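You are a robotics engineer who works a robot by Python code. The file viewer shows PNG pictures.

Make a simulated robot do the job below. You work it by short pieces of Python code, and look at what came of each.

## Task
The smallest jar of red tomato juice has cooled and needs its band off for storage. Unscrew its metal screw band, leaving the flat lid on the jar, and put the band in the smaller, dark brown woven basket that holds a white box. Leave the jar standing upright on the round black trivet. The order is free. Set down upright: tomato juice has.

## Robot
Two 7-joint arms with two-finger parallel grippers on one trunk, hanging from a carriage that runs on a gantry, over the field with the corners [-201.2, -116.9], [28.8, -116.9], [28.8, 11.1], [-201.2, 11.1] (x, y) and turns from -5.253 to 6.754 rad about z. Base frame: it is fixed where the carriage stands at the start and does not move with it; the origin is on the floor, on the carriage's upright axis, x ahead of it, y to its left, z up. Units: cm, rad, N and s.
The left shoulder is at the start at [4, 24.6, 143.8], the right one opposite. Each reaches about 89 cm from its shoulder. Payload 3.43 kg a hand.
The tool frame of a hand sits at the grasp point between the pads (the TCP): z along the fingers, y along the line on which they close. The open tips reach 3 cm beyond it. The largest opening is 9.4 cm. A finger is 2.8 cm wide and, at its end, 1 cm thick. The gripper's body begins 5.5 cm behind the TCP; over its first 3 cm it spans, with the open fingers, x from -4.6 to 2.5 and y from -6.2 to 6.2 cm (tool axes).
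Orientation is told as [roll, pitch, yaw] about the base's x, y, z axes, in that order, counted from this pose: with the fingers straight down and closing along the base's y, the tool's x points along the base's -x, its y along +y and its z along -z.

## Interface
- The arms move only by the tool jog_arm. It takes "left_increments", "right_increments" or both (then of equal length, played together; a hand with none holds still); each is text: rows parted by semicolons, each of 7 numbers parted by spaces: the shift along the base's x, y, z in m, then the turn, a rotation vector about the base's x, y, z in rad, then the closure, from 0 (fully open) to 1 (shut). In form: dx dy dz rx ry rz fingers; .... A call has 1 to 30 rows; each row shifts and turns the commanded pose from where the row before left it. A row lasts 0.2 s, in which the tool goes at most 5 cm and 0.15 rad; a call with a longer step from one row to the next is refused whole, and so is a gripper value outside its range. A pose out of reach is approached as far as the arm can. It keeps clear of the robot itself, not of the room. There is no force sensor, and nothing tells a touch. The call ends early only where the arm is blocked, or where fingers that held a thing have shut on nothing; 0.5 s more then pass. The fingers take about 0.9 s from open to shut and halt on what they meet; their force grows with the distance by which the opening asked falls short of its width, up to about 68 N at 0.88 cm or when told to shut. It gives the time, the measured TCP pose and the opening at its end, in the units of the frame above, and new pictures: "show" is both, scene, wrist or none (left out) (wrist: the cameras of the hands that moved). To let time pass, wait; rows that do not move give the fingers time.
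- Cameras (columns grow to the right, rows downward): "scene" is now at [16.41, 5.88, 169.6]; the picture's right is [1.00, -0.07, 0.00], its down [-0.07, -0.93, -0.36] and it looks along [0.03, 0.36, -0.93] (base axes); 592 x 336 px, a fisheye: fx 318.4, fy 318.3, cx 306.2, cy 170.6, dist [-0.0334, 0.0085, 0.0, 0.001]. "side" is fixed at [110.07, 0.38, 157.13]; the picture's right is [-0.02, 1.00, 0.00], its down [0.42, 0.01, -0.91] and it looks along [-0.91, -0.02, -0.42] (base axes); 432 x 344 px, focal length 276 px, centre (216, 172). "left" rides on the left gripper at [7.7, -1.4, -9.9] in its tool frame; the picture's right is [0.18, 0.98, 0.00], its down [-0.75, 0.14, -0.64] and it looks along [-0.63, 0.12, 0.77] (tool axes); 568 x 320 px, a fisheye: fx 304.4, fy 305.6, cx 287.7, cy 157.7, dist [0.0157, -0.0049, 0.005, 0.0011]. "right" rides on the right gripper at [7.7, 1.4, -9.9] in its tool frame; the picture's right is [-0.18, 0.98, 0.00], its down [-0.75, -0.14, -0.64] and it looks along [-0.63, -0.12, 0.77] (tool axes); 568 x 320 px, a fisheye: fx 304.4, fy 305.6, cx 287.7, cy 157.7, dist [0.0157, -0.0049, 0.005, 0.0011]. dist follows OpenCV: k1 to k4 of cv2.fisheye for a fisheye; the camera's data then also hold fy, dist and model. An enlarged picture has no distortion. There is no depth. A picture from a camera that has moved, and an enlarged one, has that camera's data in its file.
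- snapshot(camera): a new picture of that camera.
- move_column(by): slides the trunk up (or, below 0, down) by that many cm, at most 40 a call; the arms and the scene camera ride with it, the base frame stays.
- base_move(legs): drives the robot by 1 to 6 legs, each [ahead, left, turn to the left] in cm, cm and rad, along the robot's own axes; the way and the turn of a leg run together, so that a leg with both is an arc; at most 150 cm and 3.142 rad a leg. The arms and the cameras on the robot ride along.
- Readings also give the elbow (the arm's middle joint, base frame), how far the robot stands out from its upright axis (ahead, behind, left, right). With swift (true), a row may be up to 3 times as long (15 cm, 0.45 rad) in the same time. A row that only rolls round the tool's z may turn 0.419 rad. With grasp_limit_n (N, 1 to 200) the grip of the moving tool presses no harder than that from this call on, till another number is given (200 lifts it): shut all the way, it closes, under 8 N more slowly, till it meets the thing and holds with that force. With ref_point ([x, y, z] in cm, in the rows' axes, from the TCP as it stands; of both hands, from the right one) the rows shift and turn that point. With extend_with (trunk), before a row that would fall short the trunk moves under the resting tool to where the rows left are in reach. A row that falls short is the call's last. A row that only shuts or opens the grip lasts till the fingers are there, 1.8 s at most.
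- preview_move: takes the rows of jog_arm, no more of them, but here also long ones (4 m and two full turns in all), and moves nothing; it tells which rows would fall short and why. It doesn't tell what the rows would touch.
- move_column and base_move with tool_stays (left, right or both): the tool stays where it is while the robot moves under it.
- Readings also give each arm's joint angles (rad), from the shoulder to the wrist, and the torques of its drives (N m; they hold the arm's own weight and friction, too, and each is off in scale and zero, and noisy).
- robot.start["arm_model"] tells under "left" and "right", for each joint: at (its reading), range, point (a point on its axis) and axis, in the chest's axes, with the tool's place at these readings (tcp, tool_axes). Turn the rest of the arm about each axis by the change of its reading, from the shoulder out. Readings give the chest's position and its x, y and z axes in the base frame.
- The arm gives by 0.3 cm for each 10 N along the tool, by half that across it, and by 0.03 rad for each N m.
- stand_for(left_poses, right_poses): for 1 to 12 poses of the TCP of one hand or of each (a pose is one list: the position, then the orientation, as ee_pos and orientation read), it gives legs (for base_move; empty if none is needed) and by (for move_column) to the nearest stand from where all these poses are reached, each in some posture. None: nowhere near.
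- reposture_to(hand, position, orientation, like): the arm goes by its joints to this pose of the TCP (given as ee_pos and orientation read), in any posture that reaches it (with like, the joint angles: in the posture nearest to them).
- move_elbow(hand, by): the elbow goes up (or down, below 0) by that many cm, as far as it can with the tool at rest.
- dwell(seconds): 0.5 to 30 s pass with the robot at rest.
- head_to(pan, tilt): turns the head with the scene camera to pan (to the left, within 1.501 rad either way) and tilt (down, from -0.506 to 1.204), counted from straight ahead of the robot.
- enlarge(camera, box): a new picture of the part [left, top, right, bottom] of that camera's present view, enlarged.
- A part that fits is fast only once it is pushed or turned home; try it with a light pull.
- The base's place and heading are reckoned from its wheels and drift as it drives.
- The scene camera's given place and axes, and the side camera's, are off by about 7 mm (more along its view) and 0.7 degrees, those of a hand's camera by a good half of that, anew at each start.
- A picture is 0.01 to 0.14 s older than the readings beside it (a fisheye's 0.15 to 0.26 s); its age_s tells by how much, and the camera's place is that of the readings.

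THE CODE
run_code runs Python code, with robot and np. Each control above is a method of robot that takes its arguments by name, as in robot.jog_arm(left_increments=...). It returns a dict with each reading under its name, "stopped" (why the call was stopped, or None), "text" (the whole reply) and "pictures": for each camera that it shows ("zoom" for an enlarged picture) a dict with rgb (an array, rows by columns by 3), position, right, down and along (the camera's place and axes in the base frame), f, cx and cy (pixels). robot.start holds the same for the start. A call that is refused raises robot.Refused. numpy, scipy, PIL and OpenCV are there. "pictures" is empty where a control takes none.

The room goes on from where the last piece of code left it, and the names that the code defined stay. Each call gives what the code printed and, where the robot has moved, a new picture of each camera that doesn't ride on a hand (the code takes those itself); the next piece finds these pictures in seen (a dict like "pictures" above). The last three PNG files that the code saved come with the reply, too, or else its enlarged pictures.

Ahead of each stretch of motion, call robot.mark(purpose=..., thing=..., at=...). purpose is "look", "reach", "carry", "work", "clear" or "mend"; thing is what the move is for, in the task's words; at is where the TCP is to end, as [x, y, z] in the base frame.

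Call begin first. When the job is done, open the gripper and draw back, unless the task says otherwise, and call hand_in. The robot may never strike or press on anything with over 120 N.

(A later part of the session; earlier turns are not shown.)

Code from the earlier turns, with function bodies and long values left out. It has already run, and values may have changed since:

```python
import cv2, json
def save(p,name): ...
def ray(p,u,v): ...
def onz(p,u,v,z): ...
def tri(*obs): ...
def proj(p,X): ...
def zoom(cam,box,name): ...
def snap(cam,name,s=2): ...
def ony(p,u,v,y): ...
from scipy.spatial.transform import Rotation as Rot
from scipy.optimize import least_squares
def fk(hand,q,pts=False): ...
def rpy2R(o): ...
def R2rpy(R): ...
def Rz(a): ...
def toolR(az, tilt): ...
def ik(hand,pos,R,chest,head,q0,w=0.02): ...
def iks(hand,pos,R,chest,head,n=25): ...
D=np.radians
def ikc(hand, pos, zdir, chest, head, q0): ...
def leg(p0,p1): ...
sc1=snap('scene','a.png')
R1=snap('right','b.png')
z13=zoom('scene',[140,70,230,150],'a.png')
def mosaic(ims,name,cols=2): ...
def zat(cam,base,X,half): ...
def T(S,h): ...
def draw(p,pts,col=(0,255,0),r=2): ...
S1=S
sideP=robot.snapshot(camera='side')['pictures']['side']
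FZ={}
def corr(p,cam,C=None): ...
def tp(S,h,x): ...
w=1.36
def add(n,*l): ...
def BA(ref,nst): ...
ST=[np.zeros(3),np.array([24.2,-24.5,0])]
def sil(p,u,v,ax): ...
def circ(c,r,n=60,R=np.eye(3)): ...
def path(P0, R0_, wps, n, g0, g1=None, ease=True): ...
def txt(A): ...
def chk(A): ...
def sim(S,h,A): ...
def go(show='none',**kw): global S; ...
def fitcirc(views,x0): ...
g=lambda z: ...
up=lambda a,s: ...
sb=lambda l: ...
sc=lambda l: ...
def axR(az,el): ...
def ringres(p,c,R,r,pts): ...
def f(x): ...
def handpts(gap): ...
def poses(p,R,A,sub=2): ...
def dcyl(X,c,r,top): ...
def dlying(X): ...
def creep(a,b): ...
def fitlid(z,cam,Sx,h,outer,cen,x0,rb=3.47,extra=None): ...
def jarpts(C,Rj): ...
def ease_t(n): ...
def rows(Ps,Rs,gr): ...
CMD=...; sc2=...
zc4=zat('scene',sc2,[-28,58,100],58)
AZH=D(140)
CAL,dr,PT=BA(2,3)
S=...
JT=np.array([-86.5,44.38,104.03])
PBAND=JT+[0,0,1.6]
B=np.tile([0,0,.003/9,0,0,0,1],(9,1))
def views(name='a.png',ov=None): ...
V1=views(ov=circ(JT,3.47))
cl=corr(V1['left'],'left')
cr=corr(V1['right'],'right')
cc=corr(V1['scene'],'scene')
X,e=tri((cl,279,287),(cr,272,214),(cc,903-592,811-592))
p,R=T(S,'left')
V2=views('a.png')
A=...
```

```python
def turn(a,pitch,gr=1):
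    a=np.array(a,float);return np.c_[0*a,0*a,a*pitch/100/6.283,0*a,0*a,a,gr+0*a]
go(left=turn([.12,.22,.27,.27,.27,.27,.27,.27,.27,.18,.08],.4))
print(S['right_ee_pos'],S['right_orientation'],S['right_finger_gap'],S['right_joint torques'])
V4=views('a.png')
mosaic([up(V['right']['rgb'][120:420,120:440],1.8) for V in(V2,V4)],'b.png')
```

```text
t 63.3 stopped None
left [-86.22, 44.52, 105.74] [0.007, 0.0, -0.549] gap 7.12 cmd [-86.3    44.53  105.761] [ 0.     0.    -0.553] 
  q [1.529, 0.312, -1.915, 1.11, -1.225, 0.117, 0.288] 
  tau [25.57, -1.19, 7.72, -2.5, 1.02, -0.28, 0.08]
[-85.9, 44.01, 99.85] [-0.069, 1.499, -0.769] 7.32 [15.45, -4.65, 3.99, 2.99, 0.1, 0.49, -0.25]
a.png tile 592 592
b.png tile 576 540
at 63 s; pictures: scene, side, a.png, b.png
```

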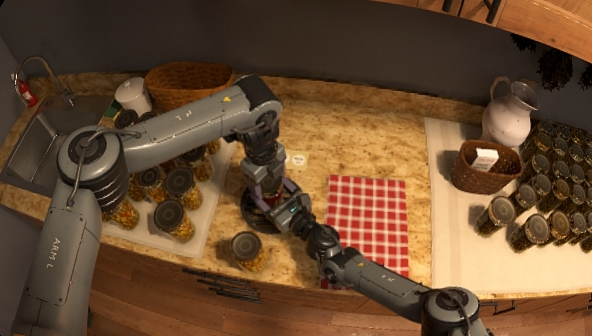

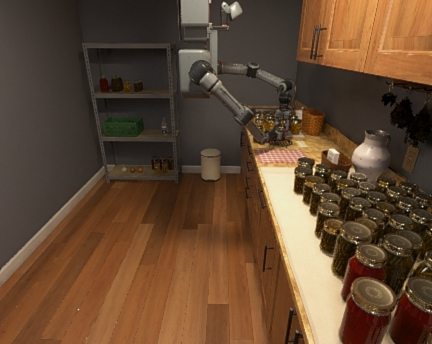

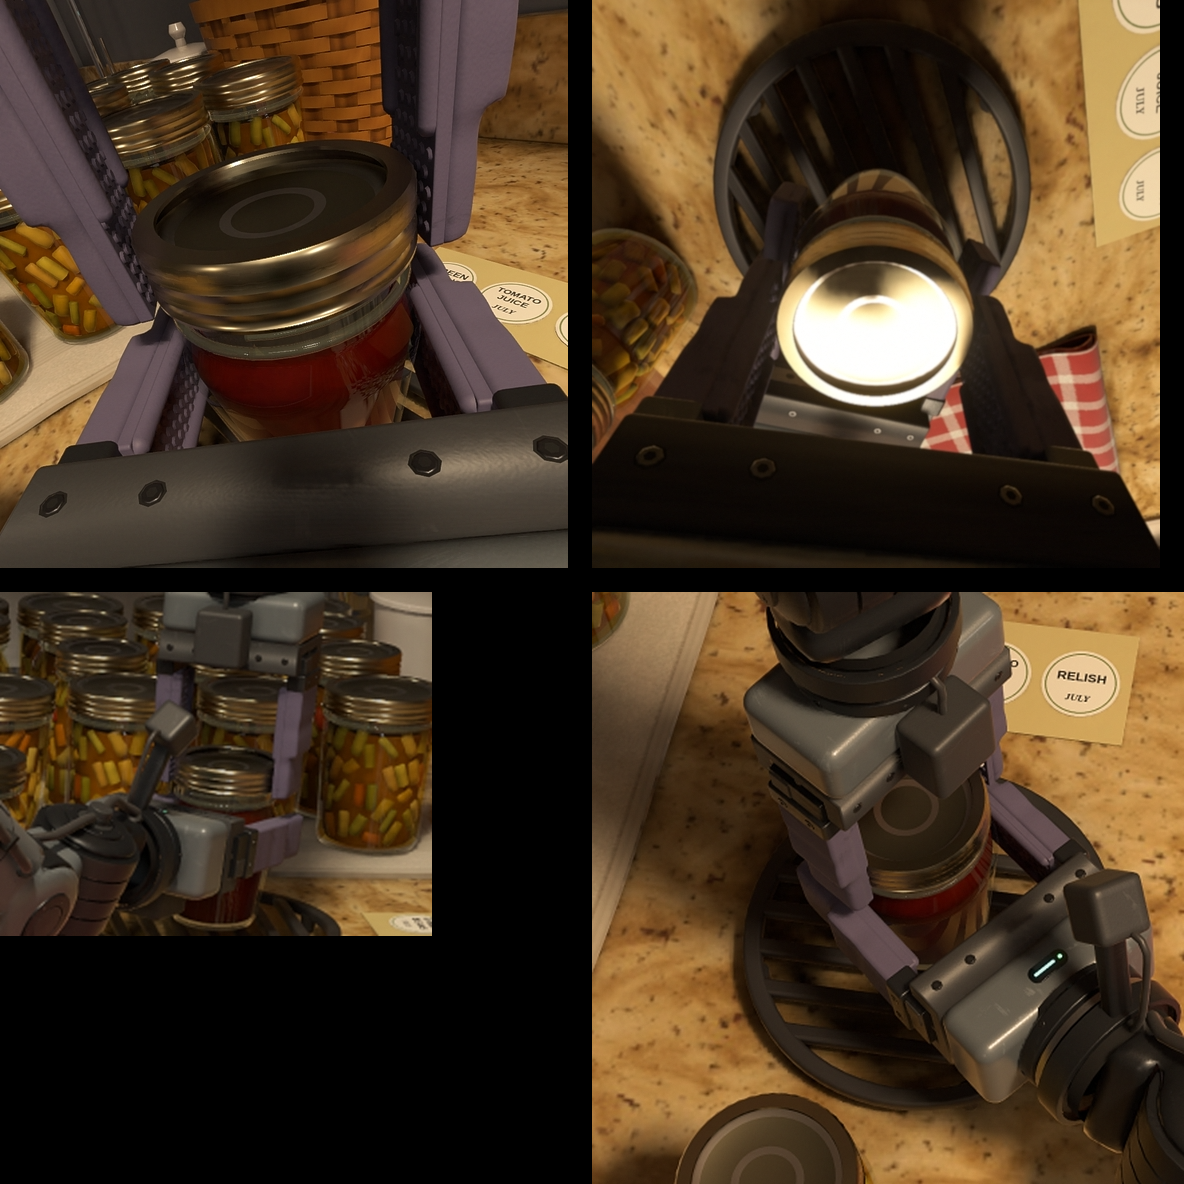

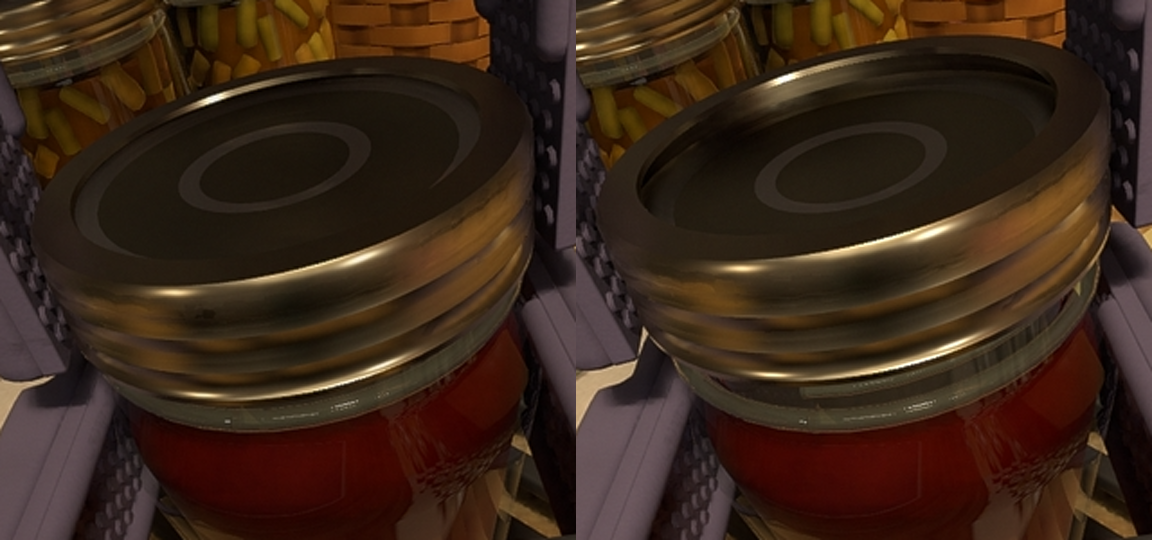

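```python
a=[.12,.24,.29,.29,.29,.29,.29,.29,.28,.19,.08];print(sum(a))
A=turn(a,1.1)
pv=robot.preview_move(left_increments=txt(A))['text'];print(pv)
print(robot.preview_move(left_increments=txt(np.vstack([A,turn([.1]*7,.6)])))['text'])
if 'every' in pv:
    go(left=A)
    print(S['right_ee_pos'],S['right_orientation'],S['right_finger_gap'],S['right_joint torques'])
    V5=views('a.png')
    mosaic([up(V['right']['rgb'][100:400,120:440],1.8) for V in(V4,V5)],'b.png')
```

```text
2.65
every row is in reach
left hand would fall short: row 14, 15, 16, 17, 18 (row 14: joint 5, 7 at its end (1 is at the shoulder); short by 0.1 cm and 0.052 rad; another posture of the arm reaches the last pose; with extend_with the robot looks for a place from which the rows are in reach)
t 65.9 stopped None
left [-86.44, 44.54, 106.23] [0.0, -0.001, 2.098] gap 7.12 cmd [-86.3    44.53  106.224] [0.    0.    2.097] 
  q [1.47, 0.326, -1.765, 1.073, -1.326, 0.023, 2.871] 
  tau [23.98, 0.44, 7.63, -0.7, 0.16, -0.09, -0.01]
[-85.91, 43.97, 99.85] [-0.008, 1.5, -0.708] 7.32 [15.54, -4.06, 4.67, 2.14, 0.48, 0.3, -0.14]
a.png tile 592 592
b.png tile 576 540
at 66 s; pictures: scene, side, a.png, b.png
```

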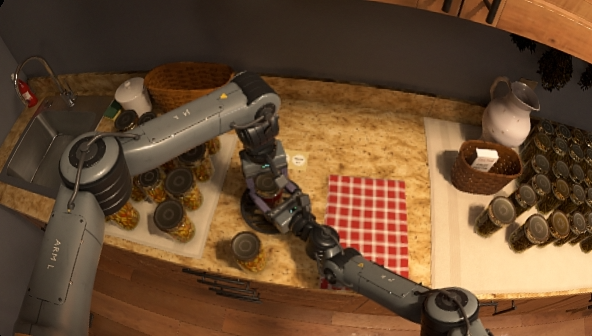

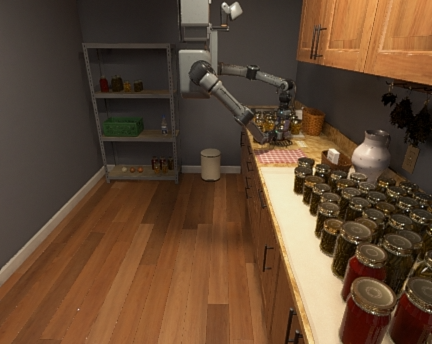

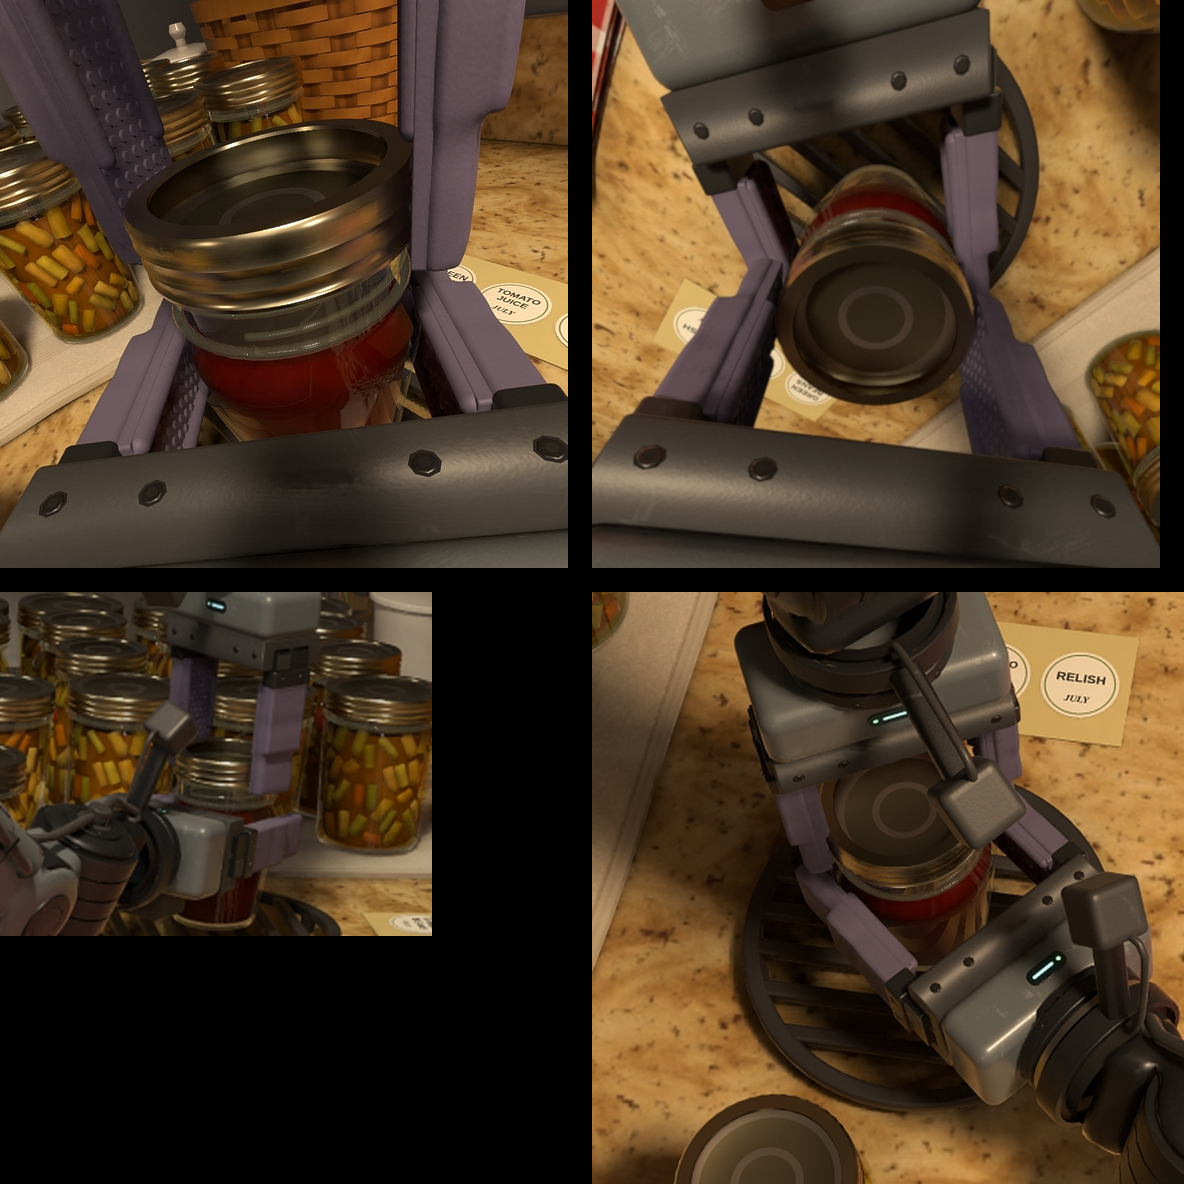

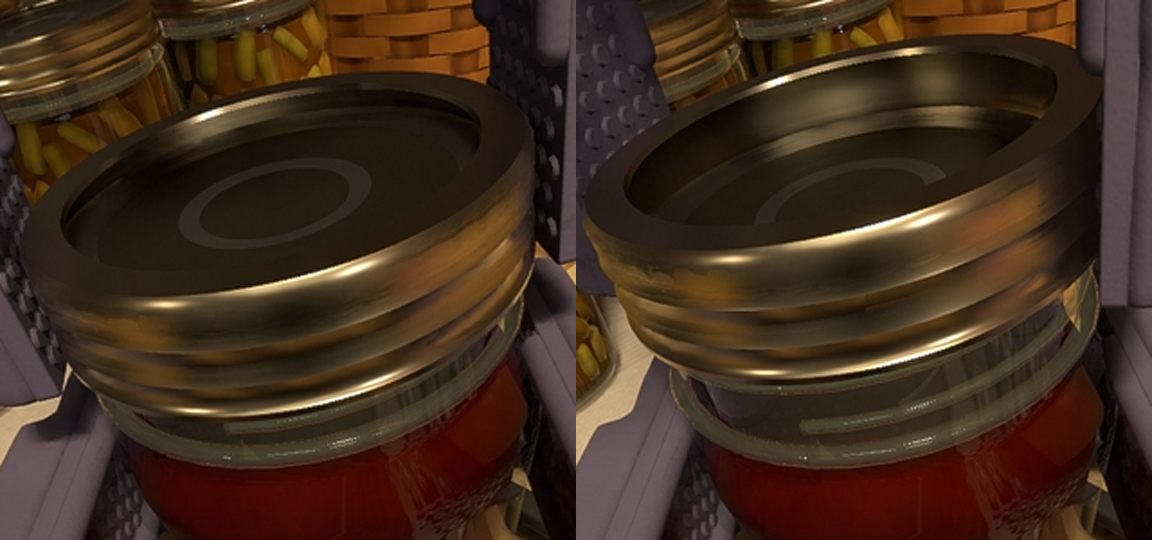

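```python
robot.mark(purpose='work',thing='metal screw band',at=(CMD['left'][0]+[0,0,3.4]).tolist())
go(left=[[0,0,z/100,0,0,0,1] for z in(.25,.4,.55,.8,.9,.5)])
print(S['right_ee_pos'],S['right_orientation'],S['right_finger_gap'],S['right_joint torques'])
V6=views('a.png')
zc5=zat('scene',sc2,[-25,61,99],42);zs5=zat('side',sideP,[-25,61,100],22)
mosaic([zc5,z13,up(zs5['rgb'],1.37)],'b.png')
```

```text
t 67.3 stopped None
left [-86.24, 44.68, 109.61] [0.0, -0.001, 2.094] gap 7.12 cmd [-86.3    44.53  109.624] [0.    0.    2.097] 
  q [1.567, 0.333, -1.833, 1.131, -1.33, 0.106, 2.918] 
  tau [24.19, 0.4, 7.36, -1.57, -0.12, 0.08, -0.04]
[-85.91, 43.97, 99.86] [-0.006, 1.5, -0.708] 7.32 [15.72, -4.17, 4.95, 1.65, 0.49, 0.35, -0.12]
a.png tile 592 592
b.png tile 592 592
at 67 s; pictures: scene, side, a.png, b.png
```

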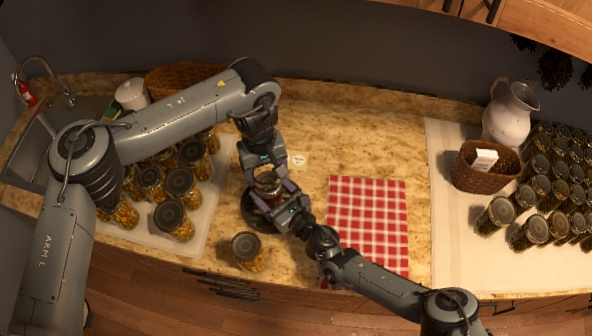

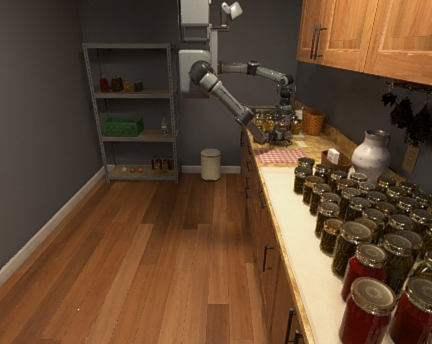

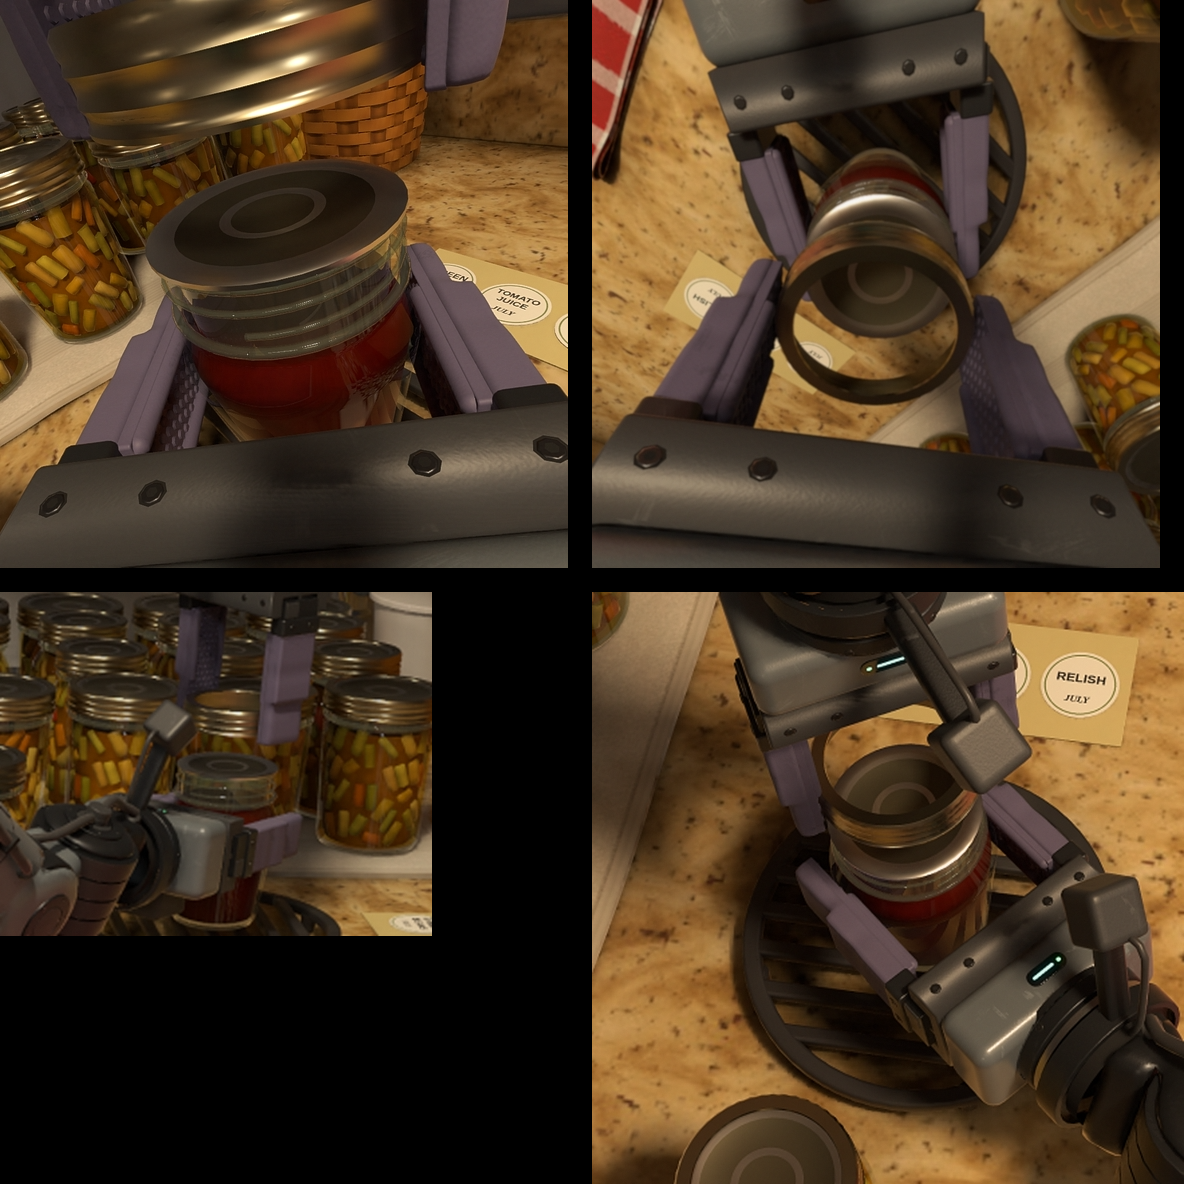

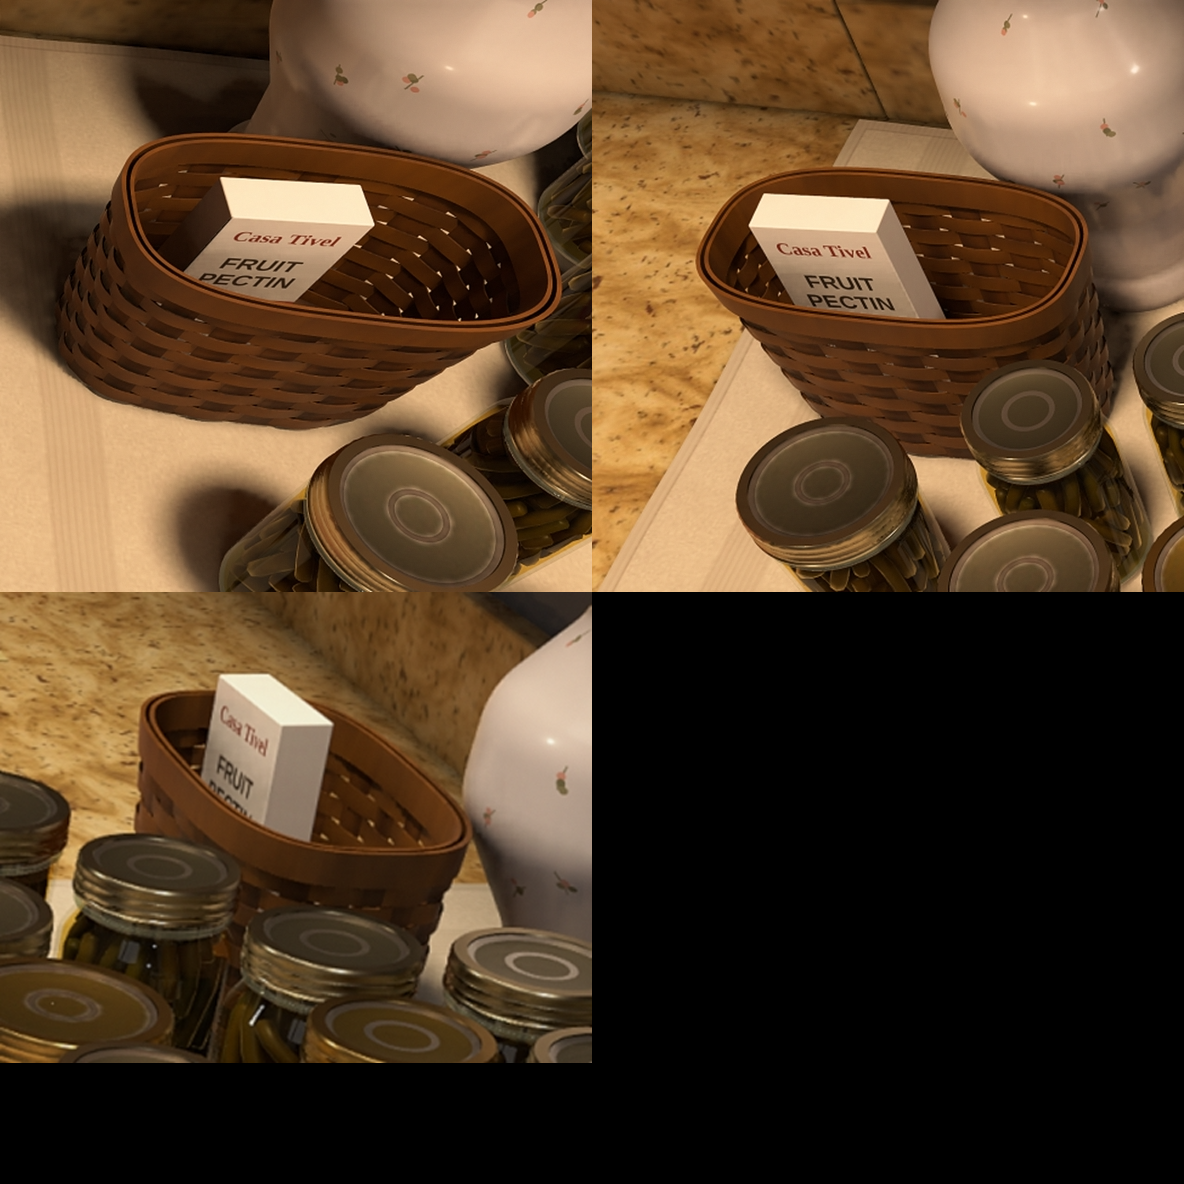

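```python
def restand(p,st):
    q=dict(p);Rr=Rz(dr[st][2]);q.update(position=Rr@(p['position']-ST[st])+ST[st]+np.r_[dr[st][:2],0],right=Rr@p['right'],down=Rr@p['down'],along=Rr@p['along']);return q
def sup(cx,cy,z,a,b,th,nn,N=240):
    t=np.linspace(0,2*np.pi,N,endpoint=False);r=(np.abs(np.cos(t)/a)**nn+np.abs(np.sin(t)/b)**nn)**(-1/nn)
    return np.c_[cx+r*np.cos(t+th),cy+r*np.sin(t+th),z+0*t]
def curveres(p,X,pts):
    a=proj(p,X);d=np.roll(a,-1,0)-a;o=[]
    for q in np.array(pts,float):
        t=np.clip(((q-a)*d).sum(1)/(d*d).sum(1),0,1);e=q-a-t[:,None]*d;i=np.argmin((e*e).sum(1));o.append(np.linalg.norm(e[i])*np.sign(d[i,0]*e[i,1]-d[i,1]*e[i,0]))
    return o
b1=corr(zc5,'scene');b2=restand(corr(z13,'scene'),1);b3=corr(zs5,'side')
RIM=[(b1,[(128,190),(150,147),(220,137),(350,148),(470,176),(535,220),(557,280),(520,319),(420,325),(290,310),(170,275)]),(b2,sb([(703,260),(745,188),(830,171),(950,177),(1060,202),(1085,240),(1050,300),(970,323),(850,316),(740,295)])),(b3,sc([(146,712),(185,694),(340,713),(430,785),(467,828),(420,849),(320,847),(210,795)]))]
s=least_squares(lambda x:np.concatenate([curveres(p,sup(*x),pp) for p,pp in RIM]),[-24,61,103,11,7,0.2,3]);BR=s.x;print(BR,np.abs(s.fun).max())
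BOT=[(b1,[(58,340),(80,380),(120,402),(200,422),(300,429),(360,416)]),(b2,sb([(940,456),(975,457),(1112,400)]))]
s=least_squares(lambda x:np.concatenate([curveres(p,sup(BR[0],BR[1],91.9,x[0],x[1],BR[5],BR[6]),pp) for p,pp in BOT]),[9,5.5]);BB=s.x;print(BB,s.fun.round(1))
print({k:PT[k] for k in PT if 'box' in k})
# jug: axis from silhouettes at its belly
SV=[(b1,270,20),(b2,930-592,45),(b3,463/1.37,(775-592)/1.37),(corr(zc4,'scene'),1137-592,660-592),(restand(corr(sc1,'scene'),1),481/2,132/2)]
def fj(x):
    r=[]
    for p,u,v in SV:
        o,d=ray(p,u,v);nn=np.array([-d[1],d[0]]);nn/=np.linalg.norm(nn);r.append(abs((x[:2]-o[:2])@nn)-x[2])
    return r
s=least_squares(fj,[-15,75,9]);JUG=s.x;print('jug',JUG,s.fun,[sil(p,u,v,JUG) for p,u,v in SV])
print('jug top',tri((corr(sc2,'scene'),1050/2,190/2),(corr(sideP,'side'),377,133)),'handle',onz(corr(sc2,'scene'),985/2,170/2,113))
zj=zat('scene',sc2,[-17,72,107],60)
ov=np.vstack([sup(*BR,N=80),sup(BR[0],BR[1],91.9,*BB,BR[5],BR[6],N=80)])
top=np.full((592,592,3),255,np.uint8)
def tv(X,col,img=None,closed=True): cv2.polylines(top if img is None else img,[np.int32(np.c_[(np.array(X)[:,0]+40)*15,592-(np.array(X)[:,1]-45)*15])],closed,col,1,cv2.LINE_AA)
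tv(sup(*BR),(120,60,0));tv(sup(BR[0],BR[1],91.9,*BB,BR[5],BR[6]),(200,140,0));tv([PT['box_'+k] for k in('fl','fr','br','bl')],(0,0,0));tv(circ([*JUG[:2],0],JUG[2]),(0,0,255));tv(circ(PT['bean3'],3.6),(0,150,0))
mosaic([draw(b1,ov,r=1),draw(b2,ov,r=1),top,zj],'a.png')
```

```text
[-24.306  60.368 104.916  10.691   5.596   0.005   2.98 ] 3.982288940968069
[9.161 4.961] [ 0.4  0.5  0.8  3.5  0.9 -0.9 -1.3 -3.8 -0.3]
{'box_bl': array([-31.309,  61.102, 107.059]), 'box_br': array([-24.156,  61.528, 107.204]), 'box_fl': array([-31.338,  58.69 , 106.878]), 'box_fr': array([-24.041,  59.081, 107.107])}
jug [-17.161  74.067   7.544] [-0.5    0.005  0.781 -1.018  0.732] [(7.04, 101.86), (7.55, 111.0), (8.32, 105.83), (6.53, 113.54), (8.28, 104.17)]
jug top (array([-16.891,  73.858, 120.142]), [0.02492094960036214, 0.02492094960034743]) handle [-22.611  83.711 113.   ]
a.png tile 592 592
at 67 s; pictures: a.png
```

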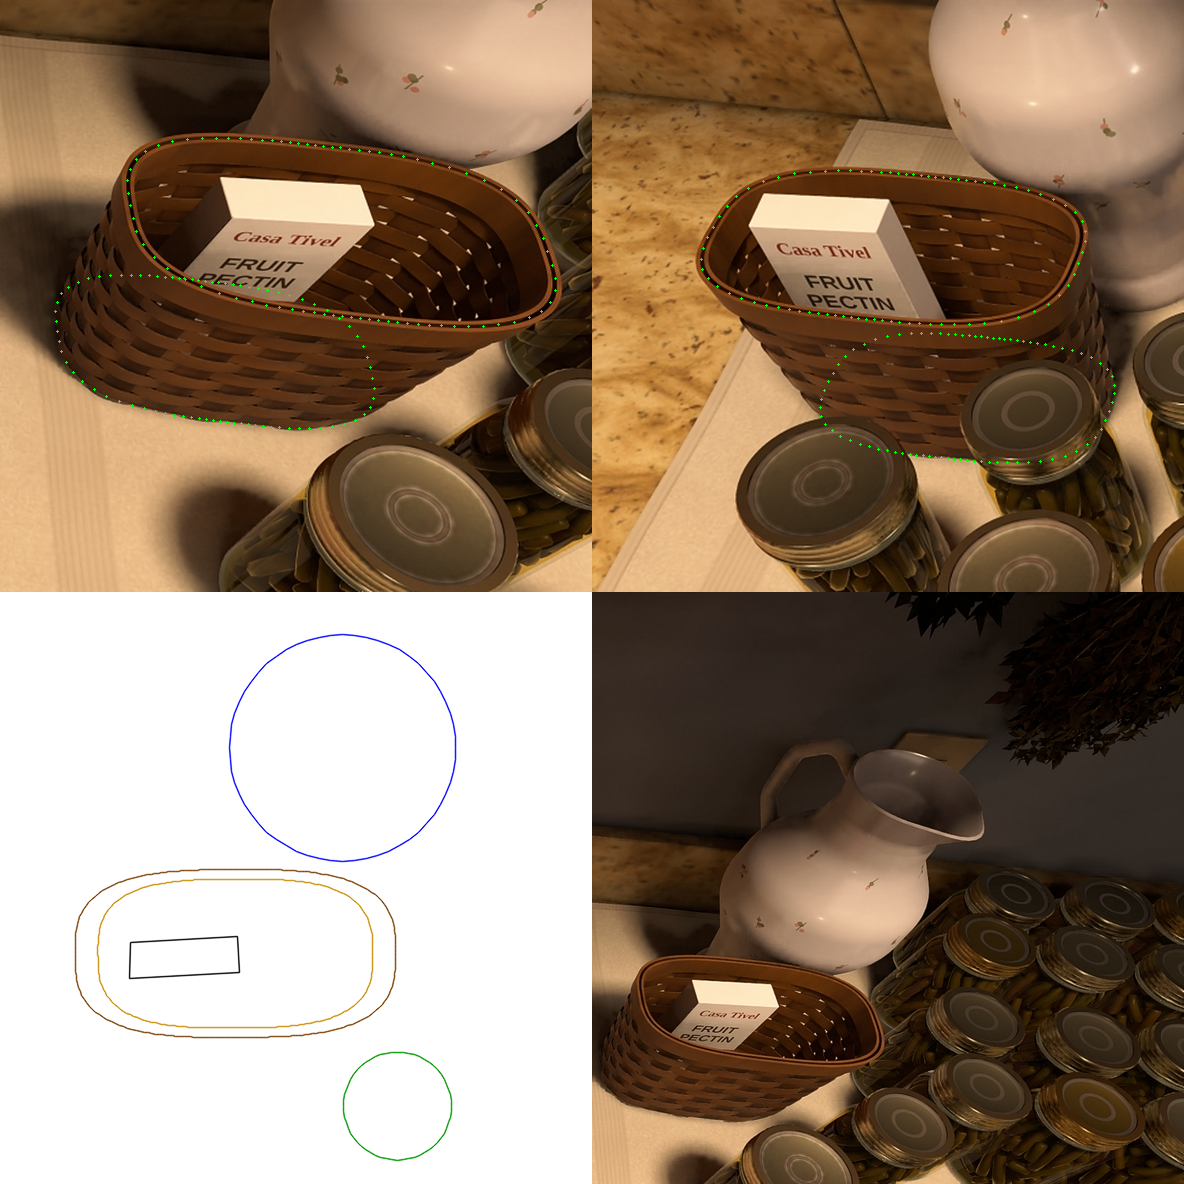

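```python
def intool(Sx,h,pic,cam,u,v,ax,val):
    p,R=T(Sx,h);o,d=ray(corr(pic,cam),u,v);o=R.T@(o-p);d=R.T@d;return (o+d*(val-o[ax])/d[ax]).round(2)
for h,s,l in(('left',-1,[(351,187),(240,178),(140,317),(55,323)]),('left',1,[(237,164),(335,192),(418,352),(492,381)]),('right',-1,[(348,144),(262,157),(155,335),(72,360)])):
    print(h,s,[intool(S1,h,FZ[h,s],h,u,v,0,1.36).tolist() for u,v in l])
print('body',[intool(S1,'right',R1,'right',u/2,v/2,2,-5.5).tolist() for u,v in((232,452),(960,365),(1002,332),(222,432))])
print('jug sil',[sil(b3,u/1.37,(v-592)/1.37,JUG) for u,v in((463,775),(468,720),(500,680),(550,640),(585,610),(470,850))],[sil(b2,u-592,v,JUG) for u,v in((930,45),(938,110),(940,5))])
cj=corr(zj,'scene');print('spout',onz(cj,984-592,828-592,120.5),onz(cj,852-592,768-592,120))
```

```text
left -1 [[1.36, -4.71, 3.0], [1.36, -5.6, 2.83], [1.36, -5.59, 0.41], [1.36, -6.1, 0.16]]
left 1 [[1.36, 4.71, 2.99], [1.36, 5.57, 2.77], [1.36, 5.56, 0.4], [1.36, 6.08, 0.16]]
right -1 [[1.36, -4.65, 2.88], [1.36, -5.45, 2.92], [1.36, -5.55, 0.33], [1.36, -6.15, 0.17]]
body [[2.53, -4.59, -5.5], [2.42, 4.56, -5.5], [2.84, 5.03, -5.5], [2.93, -4.47, -5.5]]
jug sil [(8.32, 105.83), (8.62, 108.55), (7.66, 110.69), (5.99, 112.89), (4.87, 114.51), (7.34, 102.16)] [(7.55, 111.0), (8.51, 106.87), (6.24, 113.13)]
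spout [-12.892  69.744 120.5  ] [-21.37   76.537 120.   ]
at 67 s; pictures: none, as the robot has not moved
```

```python
from scipy.optimize import minimize
def hand2(gap):
    P=[]
    for s in(-1,1):
        for x in(-1.38,0,1.38):
            for z in(3,1.5,.35,.15,-1,-2,-3,-4,-5,-5.5,-7.5):
                for y in(gap/2,gap/2+(.9 if z>.3 else 1.45)):P.append([x,s*y,z])
    for x in(-2.5,-1.25,0,1.25,2.5):
        for y in np.linspace(-4.7,4.7,9):
            P.append([x,y,-5.5])
            if abs(x)>2 or abs(y)>4.6: P+=[[x,y,-8],[x,y,-11]]
    for y in(-1.7,0,1.7):
        for z in(-6,-8,-10):P+=[[-4.6,y,z],[-3.5,y,z]]
    for x in(6.8,10.4):
        for y in(-2.8,0):
            for z in(-8.8,-12.5):P.append([x,y,z])
    for z in(1.4,2.9): P+=circ([0,0,z],3.56,20).tolist()
    for z,r in((-13,3.8),(-16,4.5),(-19,5.5),(-26,7)): P+=circ([0,0,z],r,12).tolist()
    return np.array(P,float)
BOX=np.array([-27.7,60.1,3.62,1.25,0.056,107.1]);JG=np.array([-17.0,74.3])
def comb(a,b): return np.where((a<0)&(b<0),np.maximum(a,b),np.hypot(np.maximum(a,0),np.maximum(b,0)))
def clear(X,parts=False):
    t=np.clip((X[:,2]-91.9)/(BR[2]-91.9),0,1);a=(BB[0]-.4)*(1-t)+(BR[3]-.25)*t;b=(BB[1]-.4)*(1-t)+(BR[4]-.25)*t
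    L=(X-np.r_[BR[:2],0])@Rz(BR[5]);u=np.abs(L[:,0])/a;v=np.abs(L[:,1])/b;N=BR[6];F=(u**N+v**N)**(1/N)+1e-9
    G=np.hypot((u/F)**(N-1)/a,(v/F)**(N-1)/b)+1e-9;d1=comb((1-F)/G,X[:,2]-BR[2])
    L=(X-np.r_[BOX[:2],0])@Rz(BOX[4]);d2=comb(comb(np.abs(L[:,0])-BOX[2],np.abs(L[:,1])-BOX[3]),X[:,2]-BOX[5])
    d3=comb(np.linalg.norm(X[:,:2]-JG,axis=1)-np.interp(X[:,2],[92,102,106,108.5,111,113,115,118,121],[5.5,7.3,8.4,8.6,7.6,6.1,4.9,5,6.2]),X[:,2]-121.5)
    r=np.array([d1.min(),d2.min(),d3.min()]);return r if parts else r.min()
HP=hand2(7.45)
def Rx_(x): return Rot.from_rotvec([x[3],x[4],0]).as_matrix()@rpy2R([0,0,x[2]])
def best(z,yaw,tilt=True):
    out=[]
    for dy in(-.2,0,.2):
        def f(x):
            x=np.r_[x,0,0][:5];R=Rx_(x);return -clear(np.r_[x[:2],z]+(HP-[0,0,3])@R.T)+.02*np.abs(x[3:]).sum()
        x0=np.array([-19.9,60.3,yaw+dy,0,0][:5 if tilt else 3])
        for it in range(2):
            s=minimize(f,x0,method='Nelder-Mead',options=dict(initial_simplex=np.vstack([x0,x0+np.diag([.3,.3,.1,.05,.05][:len(x0)])]),maxfev=500));x0=s.x
        out.append((s.fun,np.r_[s.x,0,0][:5]))
    x=min(out,key=lambda o:o[0])[1];return x[:2],np.degrees(x[2:]).round(1),clear(np.r_[x[:2],z]+(HP-[0,0,3])@Rx_(x).T,True)
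for yaw in(55,125,-55,-125):
    for z in(97.2,99.2,101):
        print(yaw,z,*best(z,D(yaw),False),'|',*best(z,D(yaw)))
```

```text
55 97.2 [-19.663  60.917] [50.8  0.   0. ] [0.162 0.162 0.234] | [-20.277  60.881] [51.6  0.3  4.9] [0.28 0.28 0.28]
55 99.2 [-20.121  60.758] [52.7  0.   0. ] [0.435 0.435 0.435] | [-20.028  61.115] [55.5  3.7  2.5] [0.534 0.534 0.534]
55 101 [-19.753  60.931] [55.5  0.   0. ] [0.654 0.654 0.753] | [-19.72   60.884] [55.5 -0.8 -0.5] [0.656 0.656 0.656]
125 97.2 [-19.609  59.87 ] [130.5   0.    0. ] [0.126 0.126 0.923] | [-20.082  59.982] [127.5   2.5   4.5] [0.291 0.291 1.376]
125 99.2 [-19.794  59.85 ] [126.   0.   0.] [0.486 0.486 1.139] | [-19.714  60.032] [126.    3.5  -1.1] [0.487 0.487 1.459]
125 101 [-19.668  59.851] [126.   0.   0.] [0.594 0.594 1.468] | [-19.546  60.016] [126.    2.9  -1.9] [0.603 0.603 1.87 ]
-55 97.2 [-19.609  59.87 ] [-49.5   0.    0. ] [0.126 0.126 0.923] | [-20.082  59.982] [-52.5   2.5   4.5] [0.291 0.291 1.376]
-55 99.2 [-19.794  59.85 ] [-54.   0.   0.] [0.486 0.486 1.139] | [-19.714  60.032] [-54.    3.5  -1.1] [0.487 0.487 1.459]
-55 101 [-19.668  59.851] [-54.   0.   0.] [0.594 0.594 1.468] | [-19.546  60.016] [-54.    2.9  -1.9] [0.603 0.603 1.87 ]
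-125 97.2 [-19.609  59.87 ] [-49.5   0.    0. ] [0.126 0.126 0.923] | [-20.918  60.62 ] [-146.8    0.8   13.7] [-0.234 -0.234 -0.234]
-125 99.2 [-19.795  59.85 ] [-54.   0.   0.] [0.486 0.486 1.138] | [-20.365  60.992] [-139.3    8.    -7.2] [0.015 0.015 0.015]
-125 101 [-19.668  59.851] [-54.   0.   0.] [0.594 0.594 1.468] | [-20.292  61.119] [-132.6    8.8    2.1] [0.313 0.313 0.379]
at 67 s; pictures: none, as the robot has not moved
```

```python
pr,Rr=CMD['right'];hz=np.array([np.cos(AZH),np.sin(AZH),0])
PRH=np.array([-50,30,118.])
B=path(pr,Rr,[(pr-hz*4+[0,0,.4],Rr),(pr-hz*9+[0,0,1.5],Rr),(PRH,toolR(D(120),D(20)))],16,0);print(chk(B));sim(S,'right',B)
pl,Rl=CMD['left'];t=ease_t(16)
A=rows([pl+np.array([0,0,112.4-pl[2]])*min(1,2*x) for x in t],[rpy2R([0,0,2.097+(D(-54)-2.097)*x]) for x in t],1);print(chk(A));sim(S,'left',A)
print(robot.preview_move(left_increments=txt(A),right_increments=txt(B))['text'])
from scipy.spatial.distance import cdist
print('hands',[round(float(cdist(a[0]+hand2(7.1)@a[1].T,b[0]+handpts(9.4)@b[1].T).min()),1) for a,b in zip(poses(pl,Rl,A,1),poses(pr,Rr,B,1))])
print('relish',[round(float(dcyl(b[0]+handpts(9.4)@b[1].T,PT['relish'][:2],4.1,104.1)),1) for b in poses(pr,Rr,B,1)])
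print('jar',[round(float(dcyl(b[0]+handpts(9.4)@b[1].T,JT[:2],3.76,104.1)),1) for b in poses(pr,Rr,B,1)])
```

```text
(3.53, 0.041)
0 [-85.   43.2  99.9] [ 0.84  0.06 -1.85  0.89  0.62  0.05 -1.95] 0.0 0.46 [-47.  13. 120.]
4 [-76.   36.7 102.5] [ 0.89  0.42 -1.94  1.46  0.71 -0.14 -2.1 ] 0.0 0.63 [-35.  13. 123.]
8 [-65.6  32.6 107.7] [ 0.96  0.78 -1.98  1.92  0.71 -0.34 -2.2 ] 0.0 0.59 [-24.   9. 128.]
12 [-54.5  30.3 115.1] [ 1.11  1.19 -1.98  2.27  0.55 -0.44 -2.14] 0.0 0.24 [-16.   2. 136.]
15 [-50.2  30.1 118.5] [ 1.21  1.37 -1.95  2.36  0.37 -0.45 -2.03] 0.0 0.15 [-14.  -3. 139.]
(0.41, 0.224)
0 [-86.2  44.7 109.8] [ 1.57  0.33 -1.85  1.13 -1.32  0.12  2.85] 0.0 0.14 [-103.   23.  143.]
4 [-86.2  44.7 111.3] [ 1.67  0.32 -1.99  1.19 -1.25  0.23  2.08] 0.0 0.22 [-103.   23.  146.]
8 [-86.2  44.7 112.4] [ 1.78  0.29 -2.15  1.24 -1.13  0.35  1.28] 0.0 0.34 [-102.   22.  149.]
12 [-86.2  44.7 112.4] [ 1.87  0.23 -2.34  1.29 -0.96  0.46  0.49] 0.0 0.22 [-101.   22.  152.]
15 [-86.2  44.7 112.4] [ 1.9   0.21 -2.42  1.31 -0.88  0.5   0.21] 0.0 0.15 [-100.   22.  153.]
every row is in reach
hands [5.8, 6.1, 6.3, 7.1, 8.3, 9.2, 11.2, 13.0, 15.2, 18.0, 20.8, 22.7, 24.8, 26.3, 27.6, 28.2]
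relish [4.0, 3.8, 3.7, 3.9, 5.0, 6.6, 8.4, 10.6, 13.1, 15.8, 18.8, 21.9, 25.2, 27.8, 29.5, 30.4]
jar [0.9, 1.0, 2.7, 4.9, 6.8, 9.0, 11.3, 13.8, 16.4, 19.1, 21.8, 24.7, 27.7, 30.0, 31.6, 32.4]
at 67 s; pictures: scene, side
```

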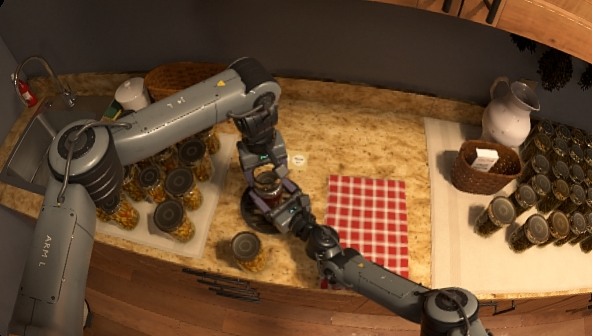

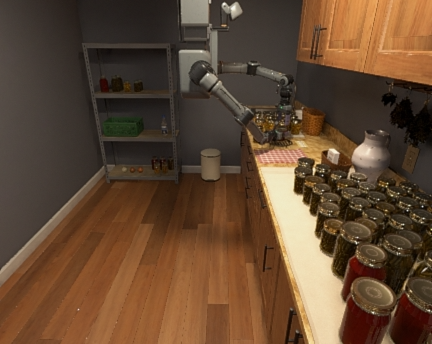

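```python
PRH=np.array([-52,33,116.]);N=23
B=path(pr+[0,0,.3],Rr,[(pr-hz*4+[0,0,.5],Rr),(pr-hz*9+[0,0,1.5],Rr),(PRH,toolR(D(120),D(20)))],N,0)
t=ease_t(N);ss=lambda x:np.clip(x,0,1)**2*(3-2*np.clip(x,0,1))
A=rows([pl+np.array([0,0,112.4-pl[2]])*ss(2*x)+np.array([8,0,0])*ss(x) for x in t],[rpy2R([0,0,2.097+(D(-54)-2.097)*x]) for x in t],1);print(chk(A),chk(B))
print('hands',min(cdist(a[0]+hand2(7.1)@a[1].T,b[0]+handpts(9.4)@b[1].T).min() for a,b in zip(poses(pl,Rl,A,1),poses(pr,Rr,B,1))))
pv=robot.preview_move(left_increments=txt(A),right_increments=txt(B))['text'];print(pv)
if 'every' in pv and chk(A)[1]<=.15:
    robot.mark(purpose='clear',thing='smallest jar of red tomato juice',at=PRH.tolist())
    B0=np.array([[0,0,.0015,0,0,0,.3],[0,0,.0015,0,0,0,.1],[0,0,0,0,0,0,0],[0,0,0,0,0,0,0],[0,0,0,0,0,0,0],[0,0,0,0,0,0,0]]);A0=np.tile([0,0,0,0,0,0,1.],(6,1))
    go(left=np.vstack([A0,A]),right=np.vstack([B0,B]));print(S['left_elbow'],S['right_elbow'],S['chest position'])
    zl=robot.enlarge(camera='left',box=[110,0,460,220])['pictures']['zoom']
    mosaic([zat('scene',sc2,[-86,42,98],55),zl,zat('side',sideP,[-86,44,100],18),robot.snapshot(camera='right')['pictures']['right']],'a.png')
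```

```text
(0.63, 0.148) (2.24, 0.028)
hands 5.501205326994421
every row is in reach
t 74.5 stopped None
left [-78.34, 44.56, 112.41] [0.001, 0.0, -0.939] gap 7.12 cmd [-78.3   44.53 112.4 ] [ 0.     0.    -0.943] 
  q [1.789, 0.086, -2.213, 1.152, -1.072, 0.445, 0.183] 
  tau [24.4, 0.59, 5.77, -4.04, -0.04, -0.12, 0.04]
right [-52.0, 32.91, 115.88] [0.015, 1.224, -1.03] gap 9.37 cmd [-52.  33. 116.] [-0.     1.222 -1.047] 
  q [1.182, 1.227, -1.941, 2.236, 0.401, -0.466, -2.019] 
  tau [12.69, 3.81, 8.94, 3.78, 1.95, 0.53, 0.06]
[-95.52, 23.27, 149.28] [-15.04, 0.61, 137.28] [-71.11, -15.0, 143.86]
a.png tile 592 592
at 75 s; pictures: scene, side, a.png
```

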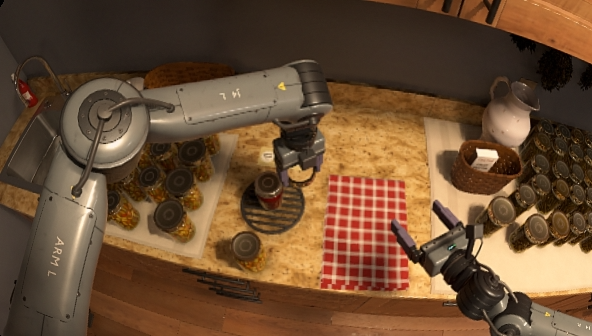

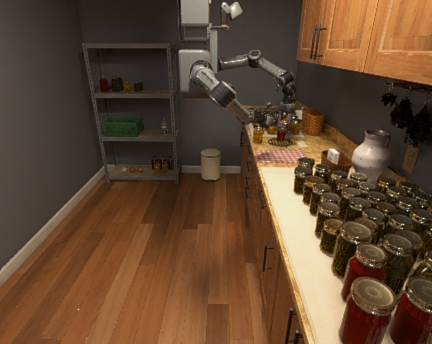

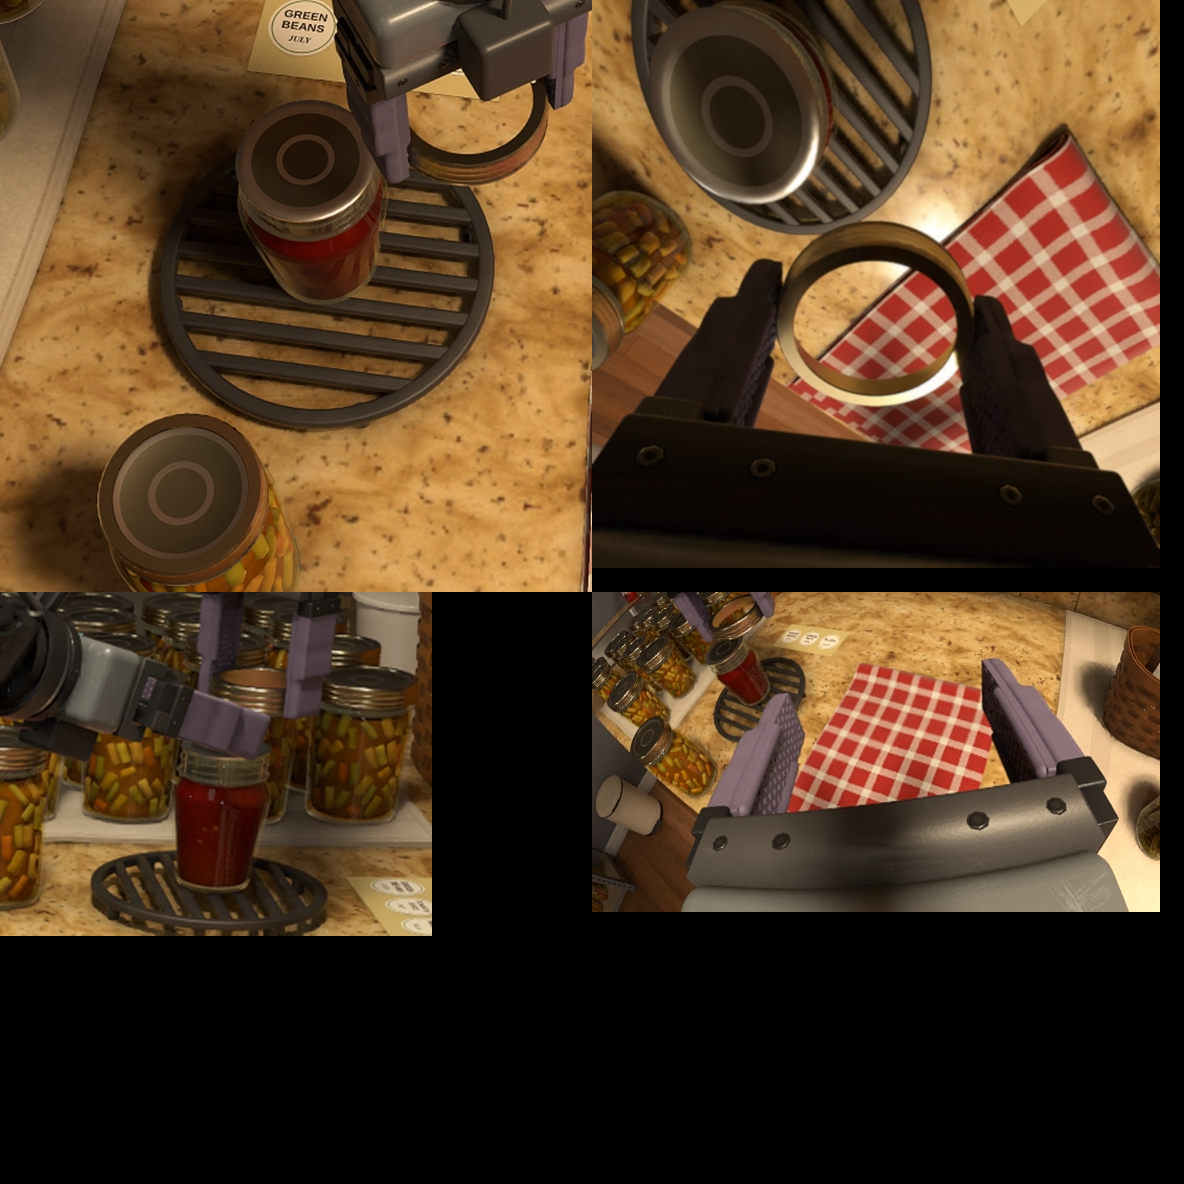

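```python
ch=np.array(S['chest position']);P=fk('left',np.array(S['left_joint angles']),True)[2]@Rz(1.558).T+ch;print(P)
zw=zat('side',sideP,[-80,42,143],42)
mosaic([up(draw(corr(zw,'side'),P[3:]),2)],'a.png',1)
print(proj(corr(zw,'side'),[[P[4][0],44,z] for z in(142,144,146,148)])*2)
```

```text
[[-88.377 -10.779 143.86 ]
 [-95.677 -10.685 143.86 ]
 [-96.423  -0.793 146.051]
 [-95.665  22.882 149.392]
 [-77.044  41.461 138.478]
 [-78.51   44.484 131.416]
 [-78.51   44.472 125.916]]
a.png tile 864 688
[[456.928 389.16 ]
 [459.81  361.835]
 [462.719 334.249]
 [465.656 306.4  ]]
at 75 s; pictures: a.png
```

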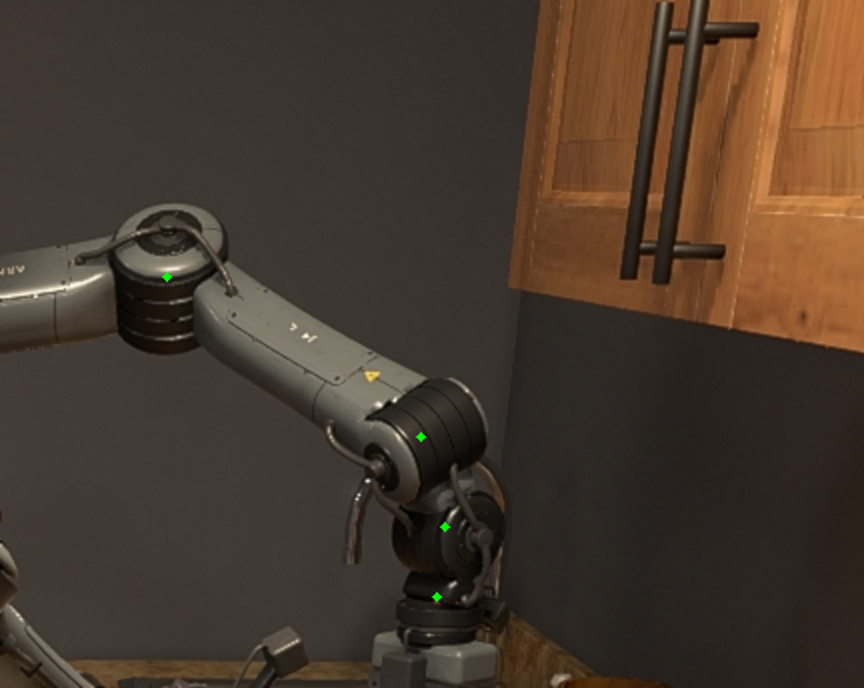

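```python
robot.mark(purpose='carry',thing='metal screw band',at=[-19.8,59.9,102.2])
p0=S['robot x, y, heading'];p1=[p0[0]+57,p0[1]+13.5,p0[2]]
S=robot.base_move(legs=[leg(p0,p1)]);print(S['text']);S6=S
CMD={h:T(S,h) for h in('left','right')}
sc3=robot.snapshot(camera='scene')['pictures']['scene']
R3=robot.snapshot(camera='right')['pictures']['right']
zl6=robot.enlarge(camera='left',box=[110,0,460,220])['pictures']['zoom']
zc6=zat('scene',sc3,[-22,58,103],52);zs6=zat('side',sideP,[-22,61,106],26);zr6=robot.enlarge(camera='right',box=[0,0,260,160])['pictures']['zoom']
mosaic([zc6,zl6,zs6,zr6],'a.png')
```

```text
time_s: 78.0
left_ee_pos: [-18.71, 57.56, 112.41]
left_orientation: [0.0, 0.001, -0.944]
left_finger_gap: 7.12
left_joint angles: [1.789, 0.087, -2.213, 1.154, -1.07, 0.443, 0.183]
left_joint torques: [24.04, 1.07, 6.45, -3.88, 0.13, -0.11, -0.01]
left_elbow: [-36.12, 36.18, 149.22]
right_ee_pos: [7.55, 45.88, 115.71]
right_orientation: [0.013, 1.226, -1.04]
right_finger_gap: 9.37
right_joint angles: [1.182, 1.225, -1.941, 2.236, 0.401, -0.466, -2.019]
right_joint torques: [13.03, 3.27, 9.44, 4.15, 1.98, 0.42, -0.02]
right_elbow: [44.07, 13.66, 137.3]
trunk travel left (down, up): [-67.2, 10.9]
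robot x, y, heading: [-11.77, -2.08, 1.555]
stands out: [67.1, 9.4, 33.4, 62.9]
chest position: [-11.58, -1.89, 143.81]
chest axes: [[0.0196, 0.9998, -0.0001], [-0.9998, 0.0196, 0.0003], [0.0003, 0.0001, 1.0]]
head pan, tilt: [0.152, 1.002]
a.png tile 592 592
at 78 s; pictures: scene, side, a.png
```

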